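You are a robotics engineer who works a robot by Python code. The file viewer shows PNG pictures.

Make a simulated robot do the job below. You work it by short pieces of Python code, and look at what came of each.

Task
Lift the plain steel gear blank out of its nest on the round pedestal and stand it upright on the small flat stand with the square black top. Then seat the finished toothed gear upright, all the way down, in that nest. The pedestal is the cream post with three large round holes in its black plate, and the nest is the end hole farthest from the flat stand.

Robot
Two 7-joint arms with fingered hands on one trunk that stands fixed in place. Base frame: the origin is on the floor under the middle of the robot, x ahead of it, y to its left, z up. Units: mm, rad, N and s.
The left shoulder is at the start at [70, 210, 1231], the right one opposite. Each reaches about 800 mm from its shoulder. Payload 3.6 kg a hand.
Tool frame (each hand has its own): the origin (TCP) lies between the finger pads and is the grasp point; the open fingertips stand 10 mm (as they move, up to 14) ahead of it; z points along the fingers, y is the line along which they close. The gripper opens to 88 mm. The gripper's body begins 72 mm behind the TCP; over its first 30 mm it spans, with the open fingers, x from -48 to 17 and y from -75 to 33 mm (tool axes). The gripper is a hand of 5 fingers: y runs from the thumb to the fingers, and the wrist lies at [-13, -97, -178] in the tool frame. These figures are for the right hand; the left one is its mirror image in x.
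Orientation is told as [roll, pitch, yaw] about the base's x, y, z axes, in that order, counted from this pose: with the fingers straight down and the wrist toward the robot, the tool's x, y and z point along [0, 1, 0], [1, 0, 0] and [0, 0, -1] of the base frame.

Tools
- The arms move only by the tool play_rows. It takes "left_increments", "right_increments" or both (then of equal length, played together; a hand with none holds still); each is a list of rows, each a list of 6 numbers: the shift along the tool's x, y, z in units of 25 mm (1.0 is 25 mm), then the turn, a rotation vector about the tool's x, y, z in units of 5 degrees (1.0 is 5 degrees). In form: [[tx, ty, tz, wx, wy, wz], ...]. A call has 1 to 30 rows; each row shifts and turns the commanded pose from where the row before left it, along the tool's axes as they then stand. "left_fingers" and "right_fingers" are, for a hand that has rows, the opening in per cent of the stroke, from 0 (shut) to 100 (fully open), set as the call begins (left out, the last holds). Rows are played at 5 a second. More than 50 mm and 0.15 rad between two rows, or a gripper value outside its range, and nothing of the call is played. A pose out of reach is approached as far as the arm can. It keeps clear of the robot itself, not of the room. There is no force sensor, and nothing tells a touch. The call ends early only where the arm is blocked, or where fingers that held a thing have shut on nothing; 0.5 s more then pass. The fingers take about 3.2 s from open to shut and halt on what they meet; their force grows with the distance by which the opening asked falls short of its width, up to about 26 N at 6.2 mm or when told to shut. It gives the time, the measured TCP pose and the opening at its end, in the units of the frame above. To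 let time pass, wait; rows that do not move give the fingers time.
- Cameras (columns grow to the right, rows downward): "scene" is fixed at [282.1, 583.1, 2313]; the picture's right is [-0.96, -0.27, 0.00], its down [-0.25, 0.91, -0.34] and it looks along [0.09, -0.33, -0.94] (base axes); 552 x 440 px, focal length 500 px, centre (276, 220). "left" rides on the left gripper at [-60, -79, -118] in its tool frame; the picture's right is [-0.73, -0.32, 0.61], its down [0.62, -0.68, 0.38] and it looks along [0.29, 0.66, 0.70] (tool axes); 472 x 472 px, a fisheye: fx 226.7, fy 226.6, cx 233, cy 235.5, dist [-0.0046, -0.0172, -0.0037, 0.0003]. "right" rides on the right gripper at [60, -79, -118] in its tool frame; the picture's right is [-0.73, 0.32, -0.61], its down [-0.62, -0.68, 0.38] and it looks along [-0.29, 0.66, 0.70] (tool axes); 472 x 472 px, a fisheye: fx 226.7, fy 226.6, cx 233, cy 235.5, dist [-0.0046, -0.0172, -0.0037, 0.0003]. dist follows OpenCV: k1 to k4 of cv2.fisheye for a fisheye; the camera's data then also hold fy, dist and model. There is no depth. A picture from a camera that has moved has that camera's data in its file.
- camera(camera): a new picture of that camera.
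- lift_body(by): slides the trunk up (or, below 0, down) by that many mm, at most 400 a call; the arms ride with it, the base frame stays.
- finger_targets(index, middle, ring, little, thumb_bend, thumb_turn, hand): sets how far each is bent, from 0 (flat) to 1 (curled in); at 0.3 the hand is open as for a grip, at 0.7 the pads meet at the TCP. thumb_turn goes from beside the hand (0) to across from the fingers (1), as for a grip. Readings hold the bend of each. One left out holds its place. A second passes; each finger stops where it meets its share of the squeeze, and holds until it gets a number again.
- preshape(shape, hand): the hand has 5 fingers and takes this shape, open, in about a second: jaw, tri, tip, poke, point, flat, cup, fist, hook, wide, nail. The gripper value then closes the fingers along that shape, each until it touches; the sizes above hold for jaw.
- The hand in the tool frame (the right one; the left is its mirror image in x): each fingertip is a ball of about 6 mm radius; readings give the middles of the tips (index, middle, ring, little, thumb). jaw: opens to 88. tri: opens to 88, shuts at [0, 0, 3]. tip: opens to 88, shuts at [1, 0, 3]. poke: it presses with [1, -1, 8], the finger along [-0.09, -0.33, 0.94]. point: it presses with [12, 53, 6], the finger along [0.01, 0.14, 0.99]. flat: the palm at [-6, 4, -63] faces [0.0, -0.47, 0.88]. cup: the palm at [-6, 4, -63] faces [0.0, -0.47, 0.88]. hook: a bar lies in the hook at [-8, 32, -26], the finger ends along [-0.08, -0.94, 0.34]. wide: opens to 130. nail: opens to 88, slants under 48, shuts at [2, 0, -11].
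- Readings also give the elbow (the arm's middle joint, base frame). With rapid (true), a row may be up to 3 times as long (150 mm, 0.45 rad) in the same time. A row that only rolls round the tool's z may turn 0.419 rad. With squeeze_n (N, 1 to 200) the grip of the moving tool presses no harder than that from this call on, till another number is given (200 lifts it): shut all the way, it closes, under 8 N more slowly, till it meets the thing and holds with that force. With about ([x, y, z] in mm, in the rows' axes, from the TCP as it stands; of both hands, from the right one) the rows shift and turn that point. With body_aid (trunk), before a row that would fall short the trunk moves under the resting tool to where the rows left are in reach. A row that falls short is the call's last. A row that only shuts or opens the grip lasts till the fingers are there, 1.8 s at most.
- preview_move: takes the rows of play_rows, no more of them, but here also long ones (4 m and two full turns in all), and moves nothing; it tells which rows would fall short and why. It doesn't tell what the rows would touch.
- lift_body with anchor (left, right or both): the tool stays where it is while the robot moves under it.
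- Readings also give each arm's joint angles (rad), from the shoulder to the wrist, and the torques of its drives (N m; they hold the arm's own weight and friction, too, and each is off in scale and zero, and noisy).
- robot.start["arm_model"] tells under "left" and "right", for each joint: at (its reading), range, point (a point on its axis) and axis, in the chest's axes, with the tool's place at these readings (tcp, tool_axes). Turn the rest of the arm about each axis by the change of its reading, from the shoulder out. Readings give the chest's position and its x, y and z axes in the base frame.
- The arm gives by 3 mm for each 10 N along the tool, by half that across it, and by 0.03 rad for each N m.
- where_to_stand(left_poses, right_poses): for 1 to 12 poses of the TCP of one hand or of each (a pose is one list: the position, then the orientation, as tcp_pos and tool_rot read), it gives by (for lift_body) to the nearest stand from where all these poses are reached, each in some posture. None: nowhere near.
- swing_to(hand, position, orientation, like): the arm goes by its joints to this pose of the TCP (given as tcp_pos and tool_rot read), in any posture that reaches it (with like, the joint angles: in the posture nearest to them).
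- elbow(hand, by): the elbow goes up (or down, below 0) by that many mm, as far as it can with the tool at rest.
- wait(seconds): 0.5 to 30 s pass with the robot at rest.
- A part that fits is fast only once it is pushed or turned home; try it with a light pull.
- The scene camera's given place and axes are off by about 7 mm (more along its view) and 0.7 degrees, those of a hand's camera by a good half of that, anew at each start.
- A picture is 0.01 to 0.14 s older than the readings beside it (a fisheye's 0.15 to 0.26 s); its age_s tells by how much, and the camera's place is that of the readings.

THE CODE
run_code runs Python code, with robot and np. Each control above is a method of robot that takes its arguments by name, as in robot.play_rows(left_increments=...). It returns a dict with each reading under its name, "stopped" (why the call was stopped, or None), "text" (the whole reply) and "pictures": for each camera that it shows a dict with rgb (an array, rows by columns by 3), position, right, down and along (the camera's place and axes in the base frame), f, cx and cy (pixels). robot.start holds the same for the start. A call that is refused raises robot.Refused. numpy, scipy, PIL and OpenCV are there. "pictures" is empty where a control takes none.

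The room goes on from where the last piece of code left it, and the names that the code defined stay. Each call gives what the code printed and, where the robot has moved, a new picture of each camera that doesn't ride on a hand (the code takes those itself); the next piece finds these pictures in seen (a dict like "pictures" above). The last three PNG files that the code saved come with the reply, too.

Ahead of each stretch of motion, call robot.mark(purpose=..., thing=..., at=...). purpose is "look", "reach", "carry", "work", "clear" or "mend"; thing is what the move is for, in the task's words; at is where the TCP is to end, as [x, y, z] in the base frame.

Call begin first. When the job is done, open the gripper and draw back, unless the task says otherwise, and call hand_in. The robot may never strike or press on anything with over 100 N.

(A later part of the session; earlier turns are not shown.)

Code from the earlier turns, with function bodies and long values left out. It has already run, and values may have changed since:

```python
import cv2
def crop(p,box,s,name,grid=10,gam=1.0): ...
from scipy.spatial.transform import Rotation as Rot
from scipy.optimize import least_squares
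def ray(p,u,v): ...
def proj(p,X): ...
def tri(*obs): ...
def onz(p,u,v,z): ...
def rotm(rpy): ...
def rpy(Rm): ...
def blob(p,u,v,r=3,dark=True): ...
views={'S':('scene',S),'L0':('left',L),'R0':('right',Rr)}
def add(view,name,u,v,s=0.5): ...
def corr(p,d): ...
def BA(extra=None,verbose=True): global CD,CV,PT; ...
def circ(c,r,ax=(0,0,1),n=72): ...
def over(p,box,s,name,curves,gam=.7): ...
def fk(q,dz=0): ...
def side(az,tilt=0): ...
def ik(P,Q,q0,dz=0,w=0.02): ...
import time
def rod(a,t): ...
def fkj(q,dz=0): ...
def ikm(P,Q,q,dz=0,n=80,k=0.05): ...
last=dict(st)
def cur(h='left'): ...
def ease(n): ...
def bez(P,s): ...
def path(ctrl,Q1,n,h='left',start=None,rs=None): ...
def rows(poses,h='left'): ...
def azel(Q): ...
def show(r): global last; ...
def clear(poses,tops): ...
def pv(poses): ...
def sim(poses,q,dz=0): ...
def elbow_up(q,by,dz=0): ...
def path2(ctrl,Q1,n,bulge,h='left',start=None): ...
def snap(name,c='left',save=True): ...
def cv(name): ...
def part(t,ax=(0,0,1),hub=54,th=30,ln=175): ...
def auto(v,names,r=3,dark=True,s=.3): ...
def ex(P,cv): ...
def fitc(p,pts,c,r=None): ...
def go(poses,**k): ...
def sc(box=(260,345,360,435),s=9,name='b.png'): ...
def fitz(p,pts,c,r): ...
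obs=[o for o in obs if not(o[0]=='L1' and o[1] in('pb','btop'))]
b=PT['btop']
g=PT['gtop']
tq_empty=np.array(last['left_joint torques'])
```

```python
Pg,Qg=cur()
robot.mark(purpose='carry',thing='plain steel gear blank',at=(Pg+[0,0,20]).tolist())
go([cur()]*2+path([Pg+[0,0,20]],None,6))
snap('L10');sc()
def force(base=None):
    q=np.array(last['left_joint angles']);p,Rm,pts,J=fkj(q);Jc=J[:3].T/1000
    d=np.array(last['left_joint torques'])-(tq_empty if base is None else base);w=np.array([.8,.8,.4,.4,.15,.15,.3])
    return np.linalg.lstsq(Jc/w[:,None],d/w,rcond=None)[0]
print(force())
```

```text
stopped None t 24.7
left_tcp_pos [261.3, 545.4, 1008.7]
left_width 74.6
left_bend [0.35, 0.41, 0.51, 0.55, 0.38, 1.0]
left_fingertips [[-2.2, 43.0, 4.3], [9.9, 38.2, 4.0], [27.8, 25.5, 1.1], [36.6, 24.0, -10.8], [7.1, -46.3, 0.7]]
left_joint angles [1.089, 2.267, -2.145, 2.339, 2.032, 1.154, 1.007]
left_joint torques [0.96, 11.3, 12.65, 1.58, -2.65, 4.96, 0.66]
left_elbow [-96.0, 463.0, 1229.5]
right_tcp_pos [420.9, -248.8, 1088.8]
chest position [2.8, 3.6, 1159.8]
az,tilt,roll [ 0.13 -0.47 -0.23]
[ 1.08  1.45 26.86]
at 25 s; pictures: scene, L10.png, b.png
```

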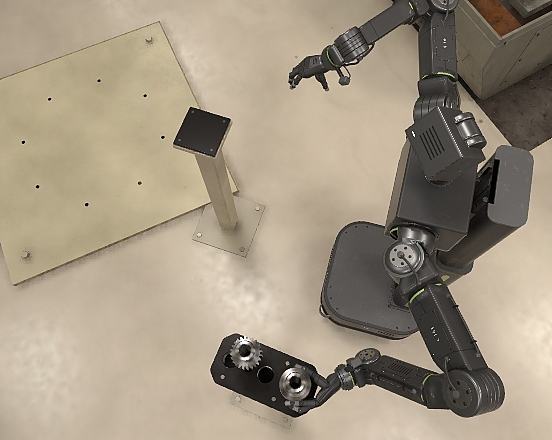

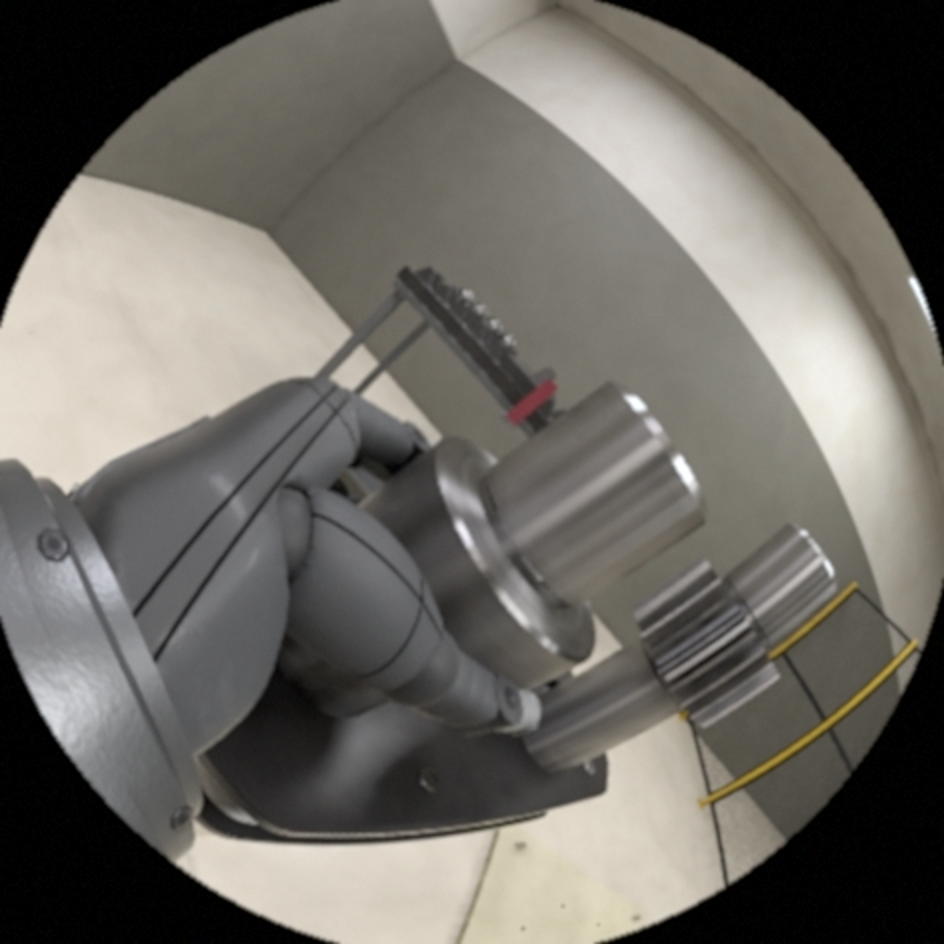

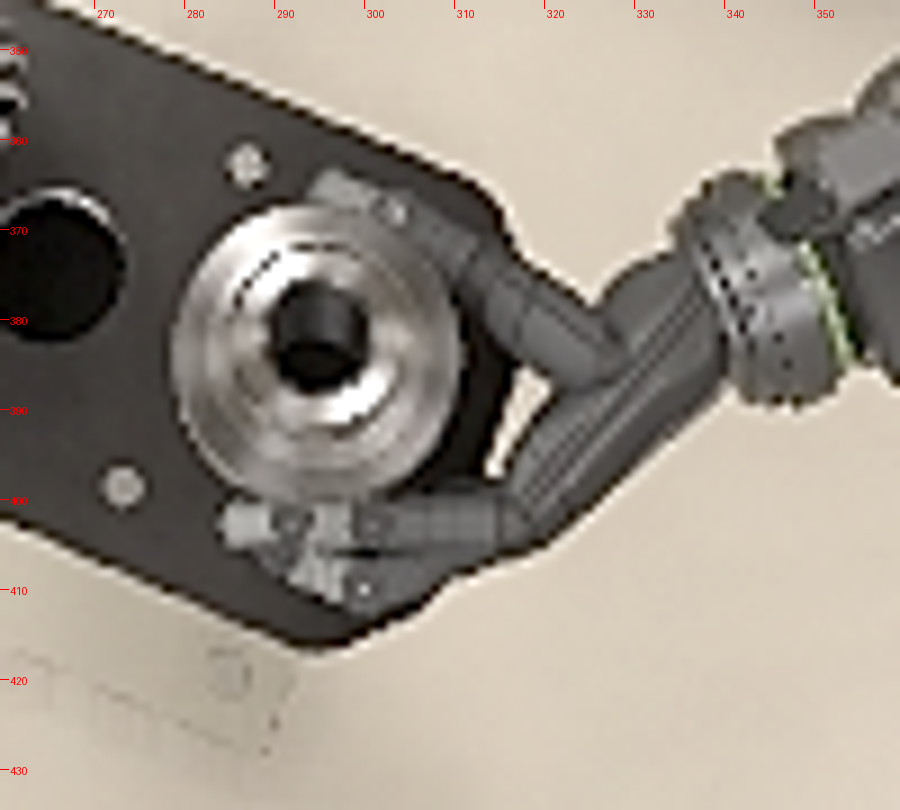

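```python
show(robot.wait(seconds=2));print(force())
snap('L11',save=False);S11=sc()
crop(views['L10'][1],(120,170,380,400),4,'a.png',gam=.6)
crop(views['L11'][1],(120,170,380,400),4,'c.png',gam=.6)
```

```text
stopped None t 26.7
left_tcp_pos [261.4, 545.3, 1008.8]
left_width 74.8
left_bend [0.35, 0.41, 0.51, 0.55, 0.38, 1.0]
left_fingertips [[-2.2, 43.0, 4.3], [9.9, 38.2, 4.0], [27.8, 25.5, 1.1], [36.6, 24.0, -10.8], [7.1, -46.3, 0.7]]
left_joint angles [1.089, 2.267, -2.145, 2.339, 2.032, 1.155, 1.007]
left_joint torques [1.18, 10.33, 12.0, 1.11, -2.45, 4.93, 0.58]
left_elbow [-93.9, 461.2, 1229.3]
right_tcp_pos [420.9, -248.9, 1088.5]
chest position [2.7, 3.4, 1159.8]
az,tilt,roll [ 0.13 -0.47 -0.11]
[ 0.91  2.21 25.72]
at 27 s; pictures: scene, b.png, a.png, c.png
```

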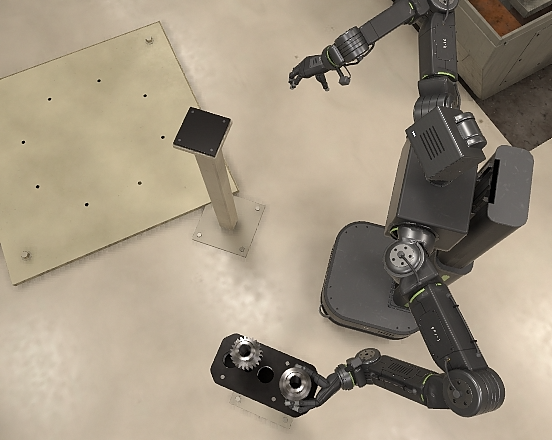

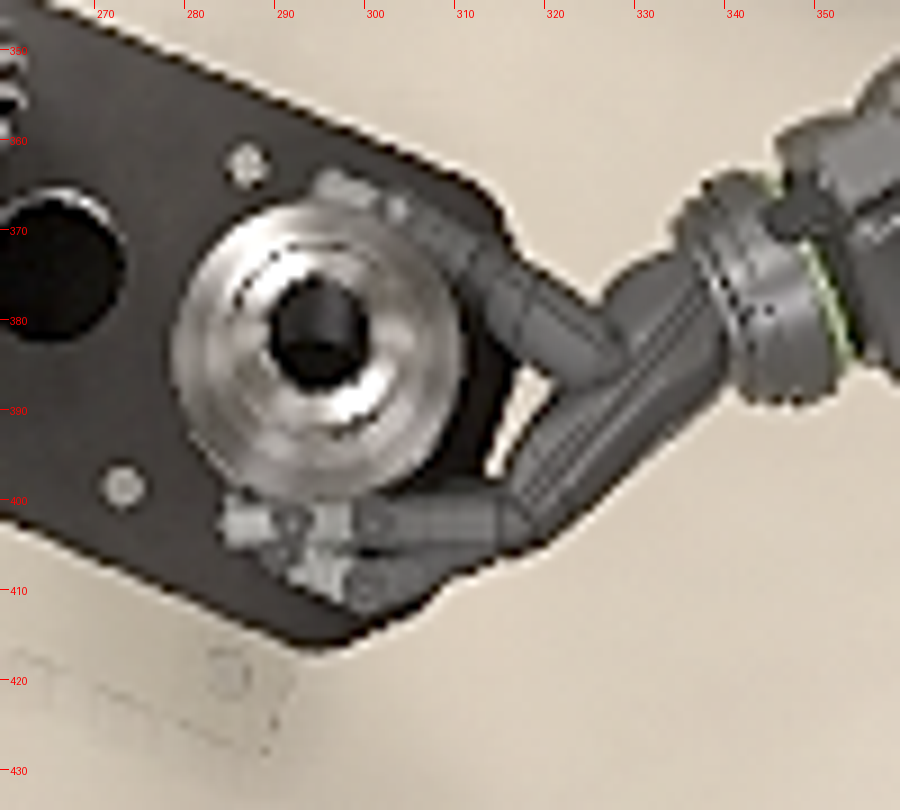

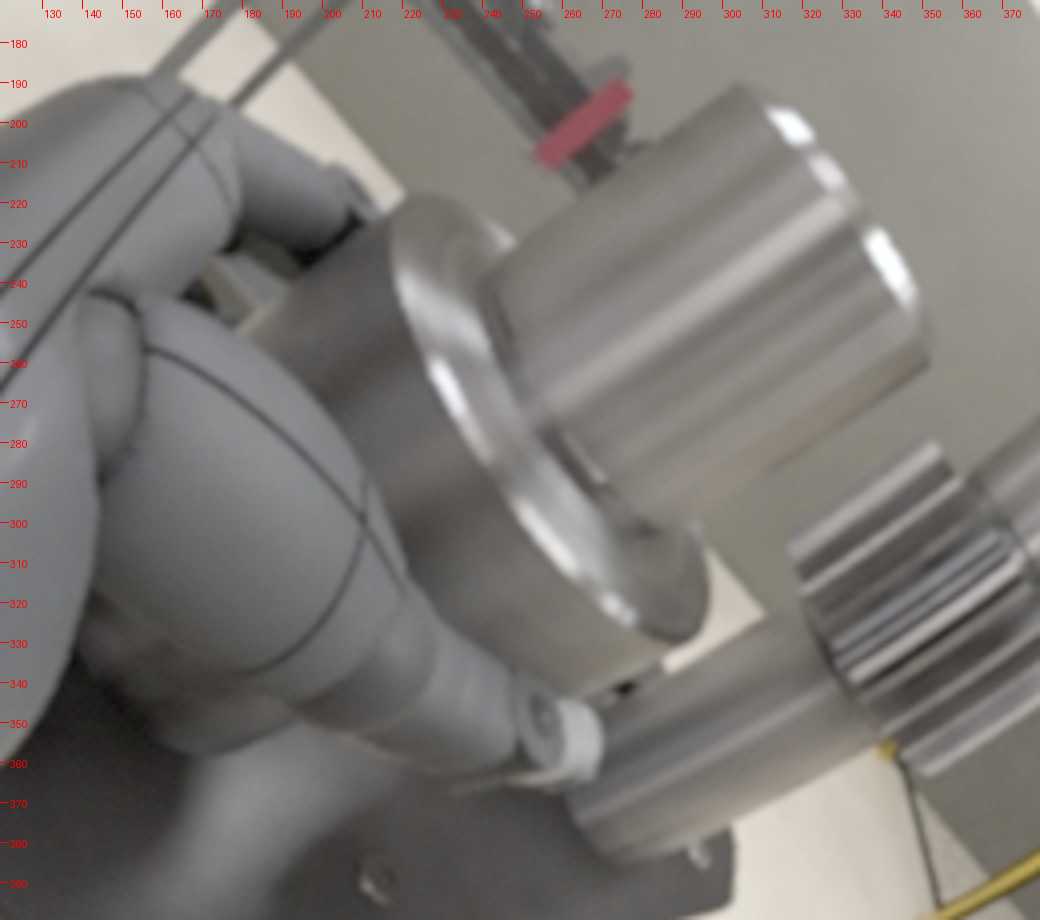

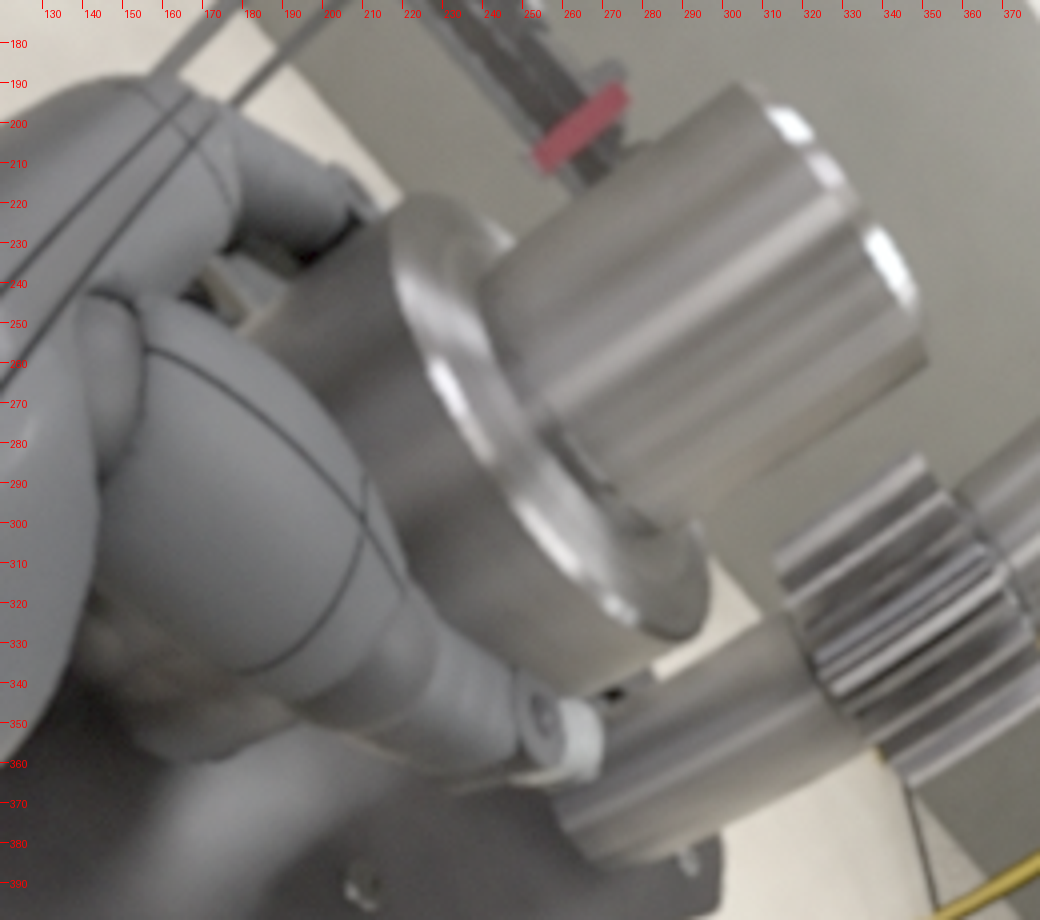

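```python
def fitpart(O,t0,ax0=(0,0,1)):
    # O: (cam,kind,par,pts); kind side: par=r ; circ: par=(h,r); ctr: par=h
    def un(x): a=np.array([x[3],x[4],1]);return x[:3],a/np.linalg.norm(a)
    def f(x):
        t,a=un(x);r=[]
        for p,k,par,pts in O:
            for u,v in pts:
                if k=='side':
                    o,d=ray(p,u,v);n=np.cross(d,a);r.append((abs((o-t)@n)/np.linalg.norm(n)-par)*p['f']/np.linalg.norm(t-a*50-o))
                elif k=='circ':
                    C=proj(p,circ(t-a*par[0],par[1],a,240));i=np.argmin(np.hypot(*(C[:-1]-[u,v]).T));e=C[i+1]-C[i-1 if i else -2];e/=np.linalg.norm(e)
                    r.append(e[0]*(v-C[i][1])-e[1]*(u-C[i][0]))
                else: r+=list(2*(proj(p,t-a*par)[0]-[u,v]))
        return r
    s=least_squares(f,np.r_[t0,ax0[0],ax0[1]],x_scale=[1,1,1,.01,.01],diff_step=None);t,a=un(s.x)
    print('top',t,'lean deg',np.degrees(a[:2]),'bottom',t-a*174.3,'res',s.fun.round(1));return t,a
p=cv('L11')
O=[(p,'side',23,[(303,191),(283,205.5),(249,230.5),(351,260.5),(330,274.5),(312,286.5)]),(p,'side',40,[(218,221),(198,235.5),(180,249.5),(284,334),(268,342)]),
   (p,'circ',(0,20),[(322,203),(336,222),(347,240)]),(p,'circ',(46.5,40),[(217.5,240),(228,268),(246,297),(270,323)]),(CV['S'],'ctr',0,[(295,381.3)]),(CV['S'],'ctr',47,[(294.8,383.5)])]
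t,a=fitpart(O,b+[0,0,15])
over(p,(120,170,380,400),4,'a.png',part(t,a,46.5,39,174.3)+[circ([253.6,546.2,936.8],22.5)],gam=.6)
over(cv('L9'),(120,160,380,400),4,'c.png',part(b,(0,0,1),46.5,39,174.3)+[circ([253.6,546.2,936.8],22.5)],gam=.6)
```

```text
top [ 254.62  536.8  1078.71] lean deg [-4.05 -6.88] bottom [266.95 557.73 906.11] res [-0.5  0.   0.6 -0.6 -0.4  0.4 -2.1 -0.2  1.2 -0.4  0.5  0.5  1.1  0.6  1.   0.1 -0.2  1.   3.  -1.  -1.6 -0.2]
at 27 s; pictures: a.png, c.png
```

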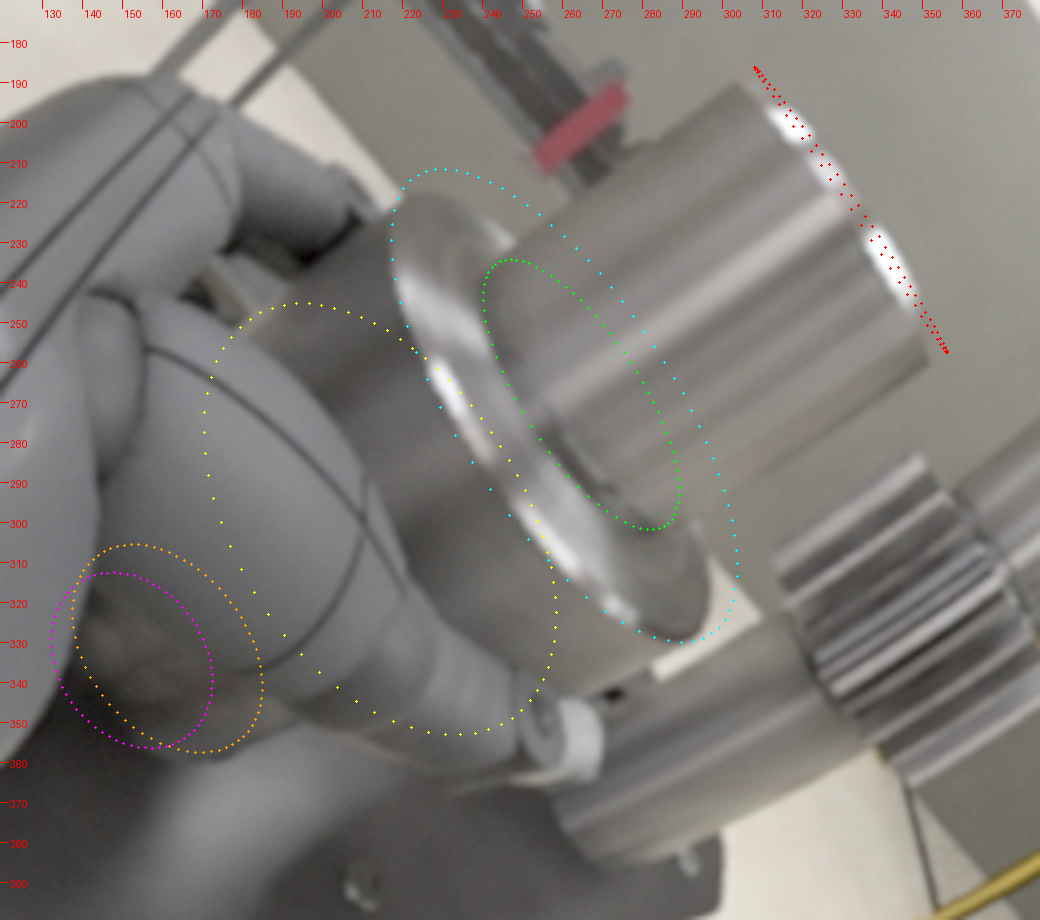

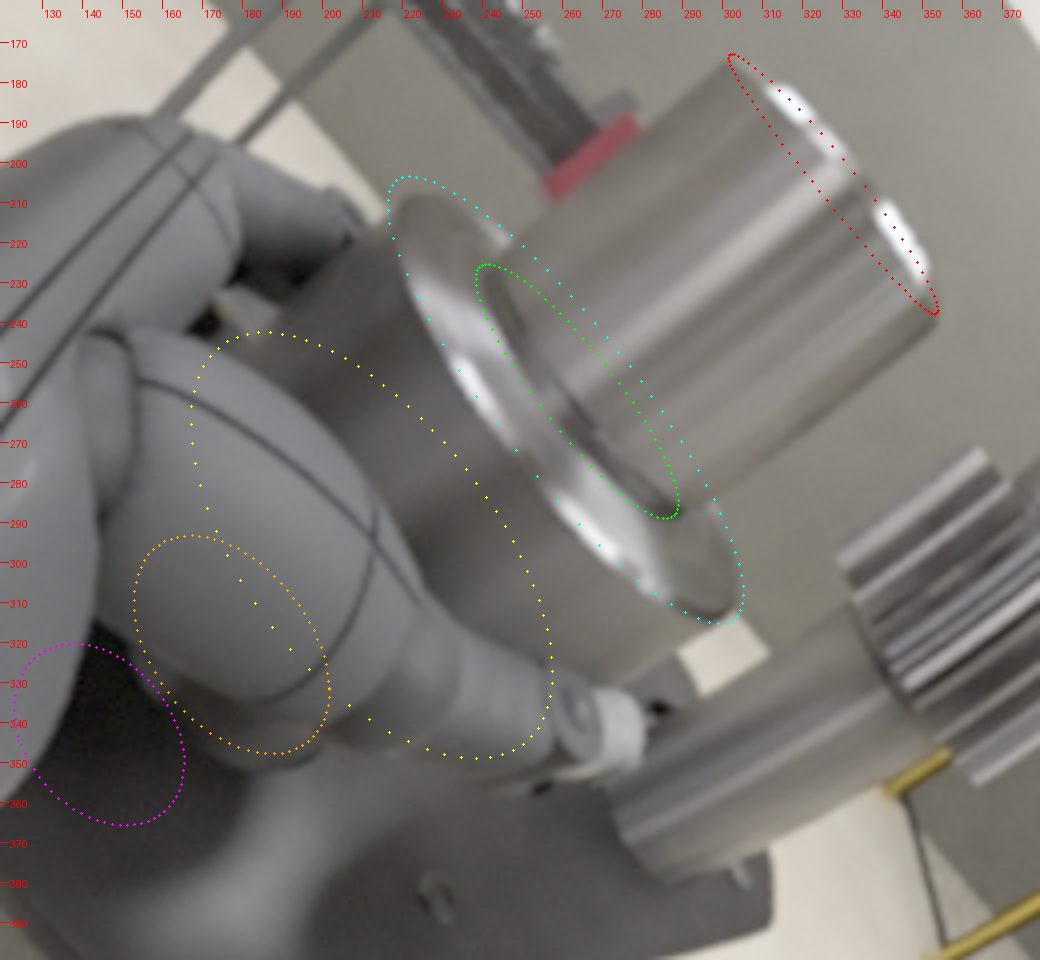

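```python
def about(c,rv_deg,shift,n,start=None):
    p,Q=start or cur();out=[]
    for s in ease(n):
        Rm=Rot.from_rotvec(np.radians(rv_deg)*s).as_matrix();out.append((c+Rm@(p-c)+np.array(shift)*s,Rm@Q))
    return out
ps=about(np.array([253.6,546.2,925]),[-4.5,0,0],[0,0,15],7)
robot.mark(purpose='carry',thing='plain steel gear blank',at=ps[-1][0].tolist())
go(ps);print(force())
time.sleep(.5)
snap('L12',save=False);S12=sc()
crop(views['L12'][1],(120,170,380,400),4,'a.png',gam=.6)
```

```text
stopped None t 28.6
left_tcp_pos [261.5, 552.5, 1024.2]
left_width 74.8
left_bend [0.35, 0.4, 0.51, 0.55, 0.38, 1.0]
left_fingertips [[-4.4, 43.8, 3.9], [10.3, 37.9, 3.0], [28.0, 27.4, 1.8], [34.8, 24.8, -9.4], [9.3, -45.9, 1.1]]
left_joint angles [1.049, 2.335, -2.051, 2.368, 2.091, 1.045, 1.068]
left_joint torques [1.11, 11.97, 12.48, 0.1, -2.48, 5.08, 0.6]
left_elbow [-105.5, 452.2, 1243.7]
right_tcp_pos [420.9, -248.8, 1088.5]
chest position [2.6, 3.6, 1159.8]
az,tilt,roll [ 0.09 -0.24 -4.47]
[ 0.48  2.4  26.9 ]
at 29 s; pictures: scene, b.png, a.png
```

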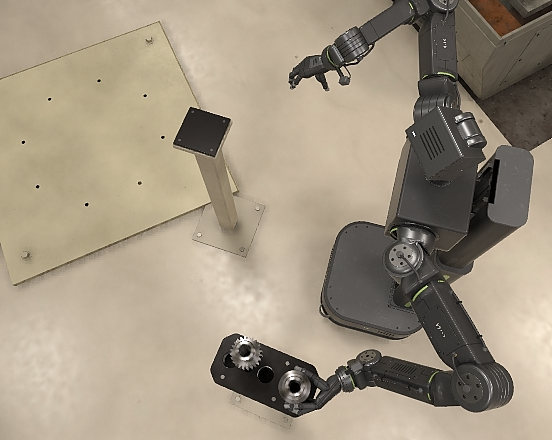

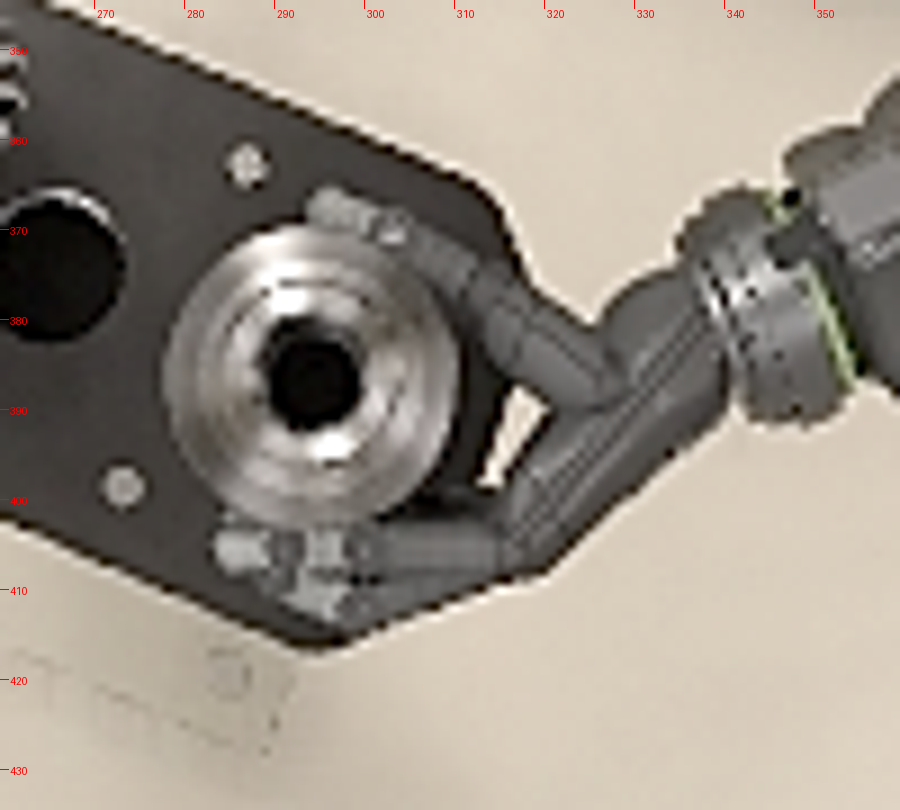

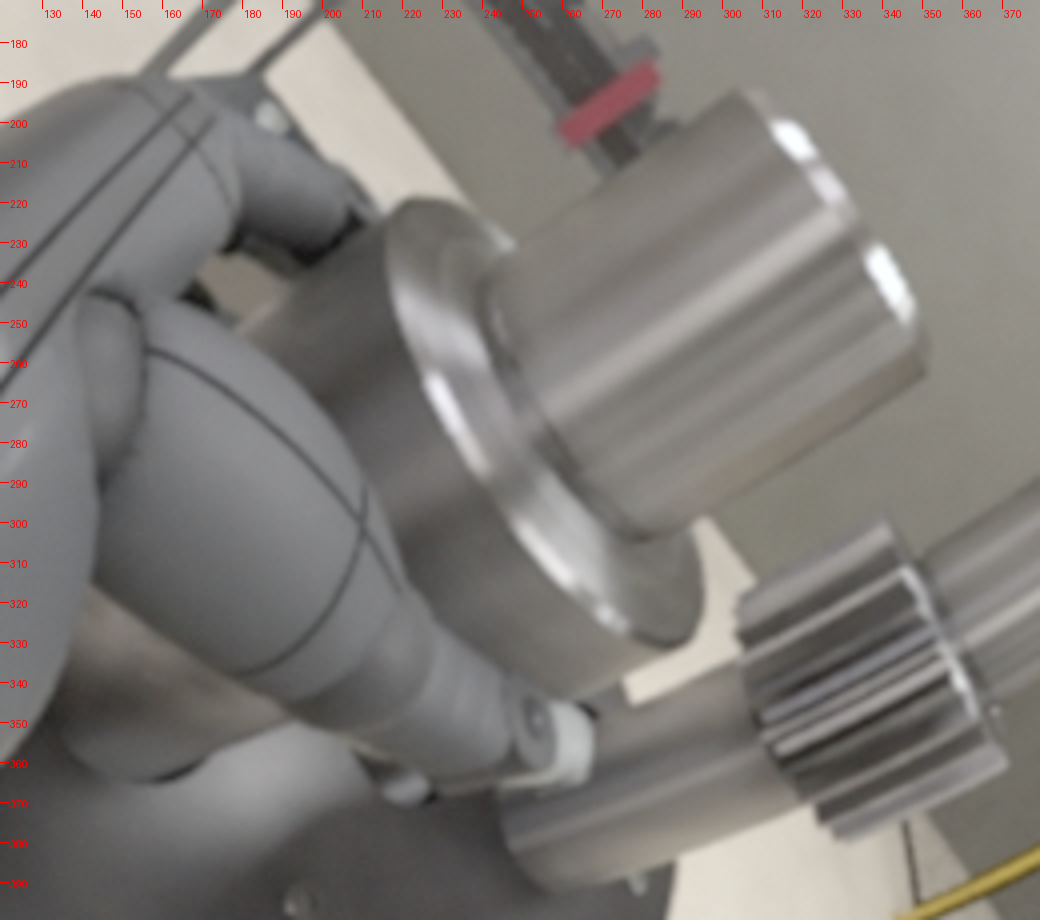

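```python
ps=about(np.array([253.6,546.2,925]),[0.5,-1,0],[0,0,40],8)
print(pv(ps))
robot.mark(purpose='carry',thing='plain steel gear blank',at=ps[-1][0].tolist())
go(ps);print(force())
time.sleep(.5)
snap('L13',save=False);S13=sc()
crop(views['L13'][1],(100,170,360,420),4,'a.png',gam=.6)
```

```text
every row is in reach
stopped None t 30.6
left_tcp_pos [259.8, 552.8, 1063.3]
left_width 74.8
left_bend [0.35, 0.4, 0.5, 0.54, 0.38, 1.0]
left_fingertips [[-4.3, 41.5, 4.5], [9.8, 39.0, 4.4], [27.6, 28.1, 1.4], [36.7, 25.5, -9.8], [12.0, -45.8, -0.2]]
left_joint angles [1.0, 2.445, -1.918, 2.429, 2.14, 0.965, 1.084]
left_joint torques [1.2, 11.3, 13.0, -0.01, -2.37, 4.82, 0.84]
left_elbow [-117.0, 429.7, 1272.4]
right_tcp_pos [420.7, -248.8, 1088.5]
chest position [2.3, 3.9, 1159.8]
az,tilt,roll [-0.04 -0.93 -4.18]
[ 3.92  2.33 26.4 ]
at 31 s; pictures: scene, b.png, a.png
```

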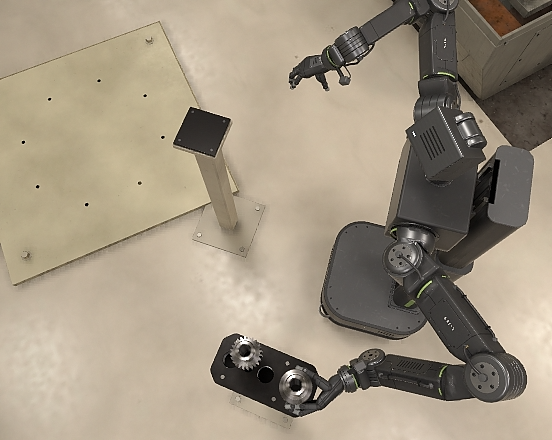

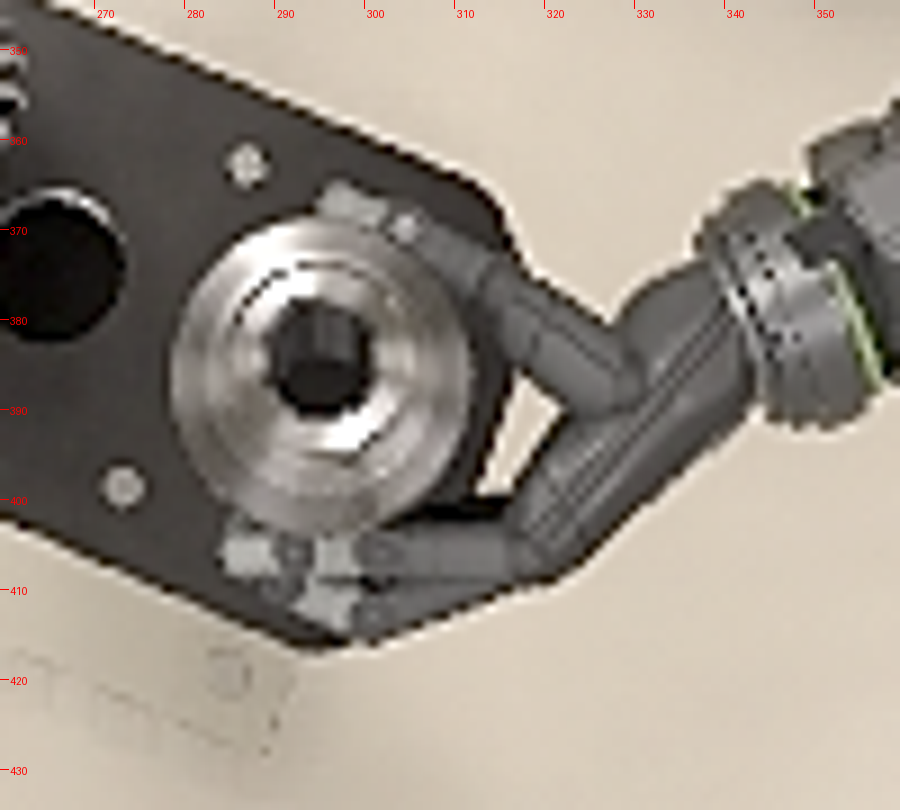

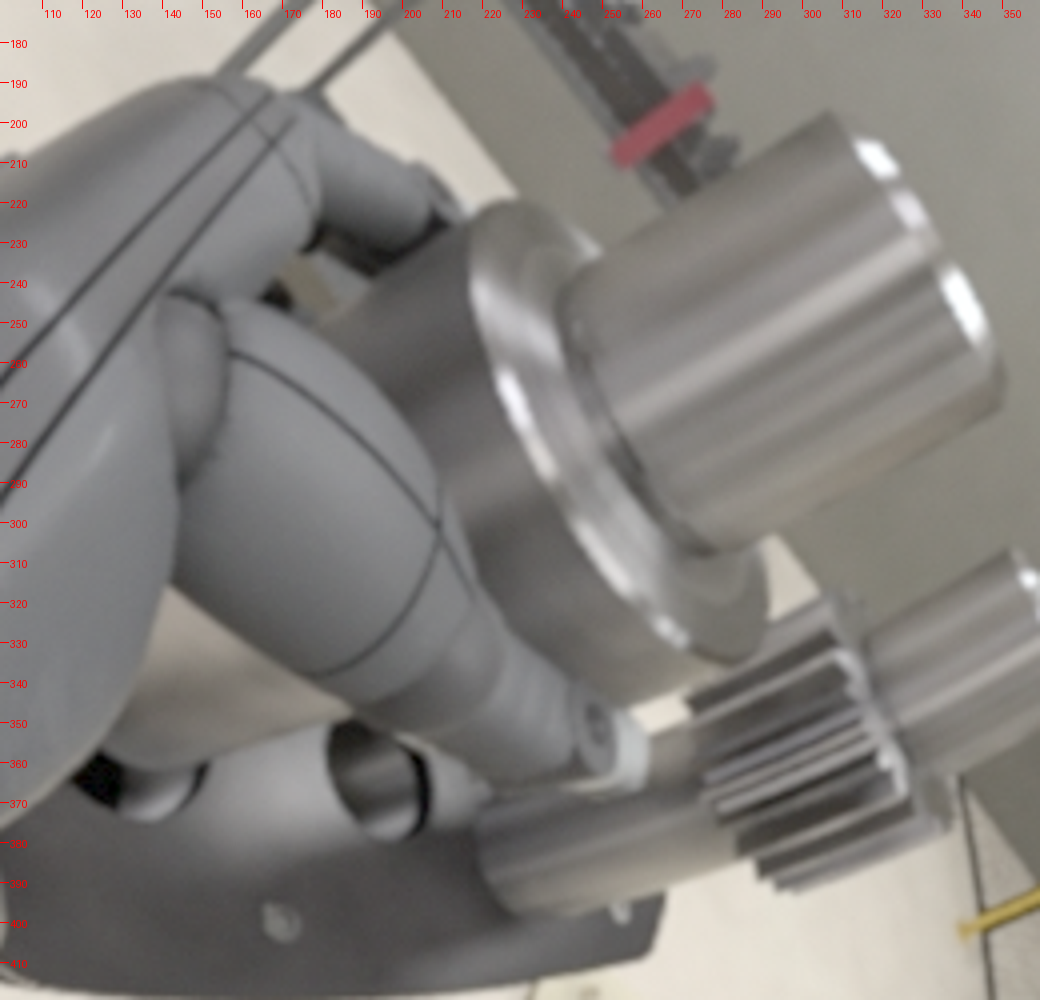

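```python
time.sleep(2)
r=robot.camera(camera='left');print(r['text'][:200])
snap('L14',save=False)
def flow(v1,v2,box):
    A=views[v1][1]['rgb'].astype(np.float32).mean(2);B=views[v2][1]['rgb'].astype(np.float32).mean(2)
    x0,y0,x1,y1=box;m=cv2.matchTemplate(B[y0-14:y1+14,x0-14:x1+14],A[y0:y1,x0:x1],cv2.TM_CCOEFF_NORMED)
    m=cv2.resize(m,None,fx=10,fy=10,interpolation=cv2.INTER_CUBIC);j,i=np.unravel_index(m.argmax(),m.shape);return (i+.5)/10-14.5,(j+.5)/10-14.5,m.max()
print(flow('L13','L14',(290,190,360,280)))
p=cv('L14')
O=[(p,'side',22.8,[(306,197),(285,210.5),(250,232),(349,271.5),(325,286),(296,301.5)]),(p,'side',39.3,[(218,222.5),(198,235.5),(179,249.5),(271,338),(256,345)]),(p,'side',22.5,[(178,351),(165,355.5),(153,359.5)]),
   (p,'circ',(0,20),[(324,211),(335,229),(346,251)]),(p,'circ',(47.5,39.3),[(217,243),(226,272),(243,302),(266,329)]),(CV['S'],'ctr',0,[(295.2,384)]),(CV['S'],'ctr',47,[(295.2,385.6)])]
t,a=fitpart(O,b+[0,0,70])
def part(t,ax=(0,0,1),hub=47.5,th=38.5,ln=174.3):
    ax=np.array(ax,float);return [circ(t-ax*2.5,22.8,ax),circ(t-ax*45,22.8,ax),circ(t-ax*hub,39.3,ax),circ(t-ax*(hub+th),39.3,ax),circ(t-ax*(ln-2),22.3,ax)]
over(p,(100,170,360,420),4,'a.png',part(t,a)+[circ([253.6,546.2,936.8],23),circ(PT['mid'],23)],gam=.6)
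```

```text
taken
(np.float64(-0.15000000000000036), np.float64(-0.15000000000000036), np.float32(0.9996316))
top [ 255.39  546.31 1132.31] lean deg [-0.49 -3.11] bottom [256.88 555.77 958.27] res [-0.6 -0.   1.6  1.5  1.8  1.6 -1.2  0.3  0.6 -4.6 -3.6  0.8  1.   1.3 -0.9 -0.6  0.2  0.3  0.4  0.1  1.   1.3  0.4 -0.8  0.4]
at 31 s; pictures: a.png
```

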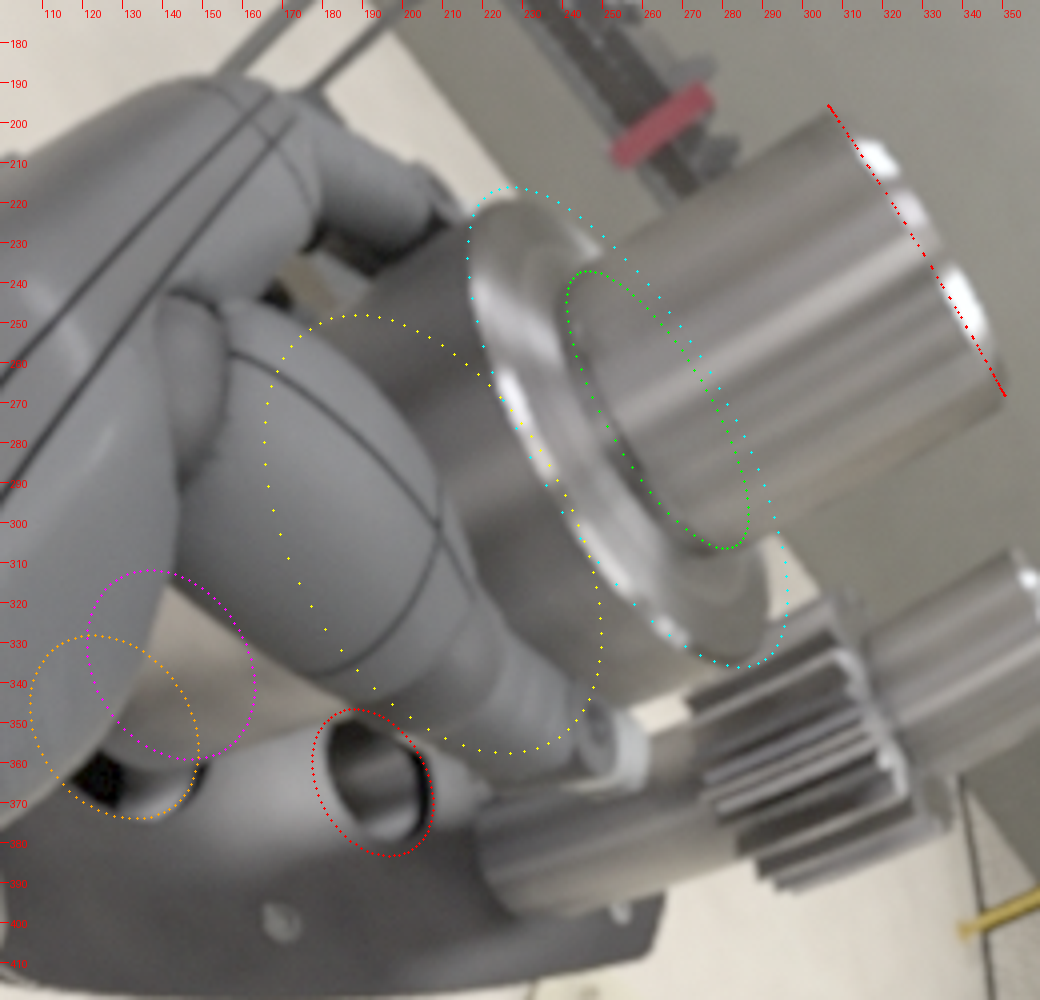

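```python
stand=np.mean([PT[k] for k in 'ABCD'],0);print(stand)
P0,Q0_=cur();bot_tool=Q0_.T@(t-a*176-P0);top_tool=Q0_.T@(t-P0);ax_tool=Q0_.T@a;print(bot_tool,top_tool,ax_tool)
def trap(n,k=6):
    v=np.minimum(1,np.minimum(np.arange(n)+.5,n-np.arange(n)-.5)/k);v=np.sin(v*np.pi/2)**1.5;return np.cumsum(v)/v.sum()
def arcs(ctrl,n,k=6):
    s=np.linspace(0,1,400);B=bez(ctrl,s);Ls=np.r_[0,np.cumsum(np.linalg.norm(np.diff(B,axis=0),axis=1))]
    f=trap(n,k);return bez(ctrl,np.interp(f*Ls[-1],Ls,s)),f
def Rz(d): return Rot.from_euler('z',d,degrees=True).as_matrix()
fix=np.radians([-3,0.3,0])
Qe=Rz(-66)@Rot.from_rotvec(fix).as_matrix()@Q0_
Pe=stand+[-3,2,36]-Qe@bot_tool;print(Pe)
Ps,f=arcs([P0,[270,400,1085],[330,290,1080],Pe],30,7)
ps=[(P,Rz(-66*(1-(1-s)**3.3))@Rot.from_rotvec(fix*min(1,s*8)).as_matrix()@Q0_) for P,s in zip(Ps,f)]
rw=np.array(rows(ps));print(np.linalg.norm(rw[:,:3],axis=1).max()*25,np.linalg.norm(rw[:,3:],axis=1).max()*5)
print([round(np.linalg.norm((P+Q@top_tool-g)[:2])) for P,Q in ps[:12]])
print(pv(ps+[(Pe-[0,0,40],Qe)] if 0 else ps))
print(sim(ps+[(Pe-[0,0,40],Qe)],last['left_joint angles'],-70)[::2])
```

```text
[ 737.2  -136.49  889.76]
[106.16  10.84  -4.63] [-68.42 -11.51  -3.29] [-0.99 -0.13  0.01]
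[ 737.91 -136.63 1032.48]
36.00888013653715 6.606717641348085
[141, 139, 135, 131, 128, 129, 136, 149, 167, 189, 213, 240]
left hand would fall short: row 6, 7, 8, 9, 10 (row 6: joint 4 at its end (1 is at the shoulder); short by 19.0 mm and 0.052 rad; another posture of the arm reaches the last pose; with body_aid the robot looks for a place from which the rows are in reach)
[[ 1.    2.44 -1.91  2.42  2.14  0.95  1.09]
 [ 0.99  2.47 -1.92  2.44  2.03  0.9   1.17]
 [ 0.98  2.51 -1.91  2.49  1.81  0.81  1.31]
 [ 0.95  2.47 -1.86  2.56  1.65  0.75  1.38]
 [ 0.95  2.33 -1.77  2.62  1.71  0.69  1.27]
 [ 0.95  2.09 -1.64  2.65  1.96  0.65  1.  ]
 [ 0.91  1.81 -1.47  2.62  2.29  0.65  0.68]
 [ 0.93  1.5  -1.37  2.52  2.59  0.67  0.37]
 [ 1.01  1.22 -1.37  2.37  2.77  0.7   0.18]
 [ 1.09  0.98 -1.4   2.18  2.85  0.71  0.09]
 [ 1.14  0.75 -1.42  1.95  2.88  0.68  0.05]
 [ 1.18  0.52 -1.42  1.67  2.89  0.62  0.05]
 [ 1.21  0.3  -1.42  1.35  2.86  0.52  0.07]
 [ 1.22  0.11 -1.39  1.04  2.8   0.4   0.1 ]
 [ 1.22  0.01 -1.36  0.87  2.75  0.32  0.13]
 [ 1.11 -0.07 -1.2   0.74  2.44  0.23  0.23]]
at 31 s; pictures: scene
```

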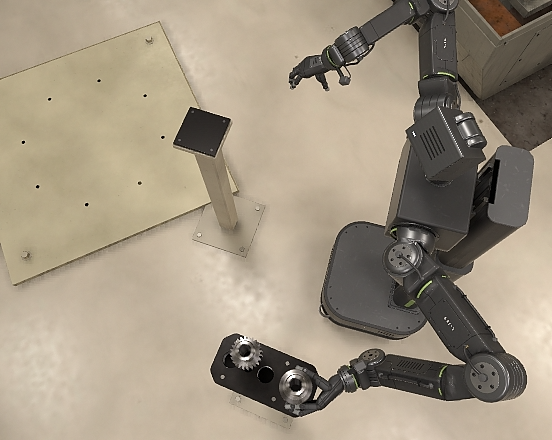

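```python
wt=np.array([13,-97,-178.])
def sweep(P0,Q0,Pe,daz,ctrlW,fixv,n,k=6,pw=4,fx=10):
    u=np.linspace(0,1,500)
    Qf=lambda s:Rz(daz*(1-(1-s)**pw))@Rot.from_rotvec(fixv*min(1,s*fx)).as_matrix()@Q0
    W0=P0+Q0@wt;W1=Pe+Qf(1)@wt
    Wc=[W0]+[W0+np.array(c) for c in ctrlW]+[W1]
    Pf=lambda s:bez(Wc,np.array([s]))[0]-Qf(s)@wt
    B=np.array([Pf(s) for s in u]);Ls=np.r_[0,np.cumsum(np.linalg.norm(np.diff(B,axis=0),axis=1)+1.6*np.abs(np.diff(daz*(1-(1-u)**pw))))]
    return [(Pf(s),Qf(s)) for s in np.interp(trap(n,k)*Ls[-1],Ls,u)]
ps=sweep(P0,Q0_,Pe,-68,[[10,20,8],[170,10,12]],fix,30,6,5)
rw=np.array(rows(ps));print(np.linalg.norm(rw[:,:3],axis=1).round(1)*25,np.linalg.norm(rw[:,3:],axis=1).max()*5)
print([round(np.linalg.norm((P+Q@top_tool-g)[:2])) for P,Q in ps[:14]],clear(ps,[g])[:20])
print([round((P+Q@bot_tool)[2]) for P,Q in ps])
print(pv(ps))
print(sim(ps+[(Pe-[0,0,40],ps[-1][1])],last['left_joint angles'],-70)[::3])
```

```text
[ 2.5  7.5 12.5 20.  25.  27.5 27.5 27.5 27.5 27.5 30.  35.  37.5 37.5 37.5 40.  40.  40.  40.  40.  40.  40.  40.  40.  37.5 35.  27.5 17.5 10.   2.5] 7.735545653184396
[140, 136, 128, 118, 111, 110, 117, 130, 147, 164, 180, 197, 217, 242] [81, 80, 79, 71, 48, 28, 21, 31, 39, 53, 65, 65, 76, 99, 128, 156, 170, 191, 217, 246]
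[957, 956, 956, 955, 954, 953, 953, 954, 955, 956, 956, 956, 955, 954, 952, 951, 949, 947, 945, 943, 941, 939, 936, 934, 932, 929, 928, 926, 926, 926]
every row is in reach
[[ 1.    2.44 -1.91  2.42  2.14  0.95  1.09]
 [ 1.    2.43 -1.9   2.41  1.93  0.85  1.23]
 [ 0.94  2.4  -1.85  2.4   1.46  0.75  1.59]
 [ 0.82  2.29 -1.71  2.4   1.13  0.78  1.83]
 [ 0.91  2.01 -1.53  2.43  1.29  0.51  1.68]
 [ 0.99  1.59 -1.42  2.36  2.16  0.37  0.83]
 [ 1.15  1.16 -1.49  2.16  2.69  0.48  0.31]
 [ 1.25  0.77 -1.53  1.85  2.8   0.55  0.22]
 [ 1.28  0.39 -1.53  1.4   2.81  0.48  0.22]
 [ 1.27  0.07 -1.47  0.93  2.72  0.32  0.27]
 [ 1.13 -0.06 -1.25  0.71  2.34  0.19  0.39]]
at 31 s; pictures: scene
```

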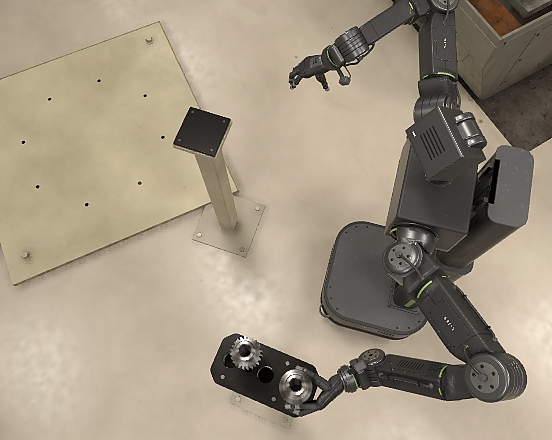

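```python
ps=sweep(P0,Q0_,Pe,-68,[[-10,20,42],[175,5,10]],fix,30,6,5)
print([round(np.linalg.norm((P+Q@top_tool-g)[:2])) for P,Q in ps[:14]],clear(ps,[g])[:20])
print([round((P+Q@bot_tool)[2]) for P,Q in ps])
tx=pv(ps);print(tx)
if tx.startswith('every'):
    robot.mark(purpose='carry',thing='plain steel gear blank',at=Pe.tolist())
    go(ps);time.sleep(.5)
    snap('L15',save=False);snap('R2','right',False);S15=sc((160,70,340,435),3)
    print(flow('L14','L15',(290,200,345,270)))
    crop(views['L15'][1],(70,170,360,450),4,'a.png',gam=.6)
    crop(views['R2'][1],(110,20,310,240),5,'c.png',gam=.8)
```

```text
[140, 136, 129, 120, 114, 114, 122, 136, 153, 170, 185, 201, 220, 244] [82, 81, 80, 72, 50, 32, 27, 39, 48, 61, 73, 71, 81, 101, 129, 159, 172, 192, 217, 246]
[957, 957, 958, 959, 960, 961, 963, 966, 969, 970, 970, 969, 967, 964, 961, 958, 955, 952, 949, 946, 943, 940, 937, 934, 932, 929, 928, 926, 926, 926]
every row is in reach
stopped None t 37.2
left_tcp_pos [741.5, -138.4, 1028.6]
left_width 74.7
left_bend [0.35, 0.4, 0.5, 0.54, 0.38, 1.0]
left_fingertips [[-5.2, 41.1, 4.0], [9.8, 39.0, 4.4], [27.6, 28.1, 1.4], [36.4, 26.5, -10.8], [12.0, -45.8, -0.2]]
left_joint angles [1.232, 0.021, -1.375, 0.874, 2.712, 0.297, 0.169]
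left_joint torques [31.47, -4.02, 13.74, 6.18, -1.03, 0.22, 0.78]
left_elbow [361.4, 188.4, 1064.1]
right_tcp_pos [422.3, -253.2, 1087.2]
chest position [7.8, -2.0, 1160.9]
az,tilt,roll [-67.66  -0.41  -6.82]
(np.float64(-7.35), np.float64(-12.55), np.float32(0.5913478))
at 37 s; pictures: scene, b.png, a.png, c.png
```

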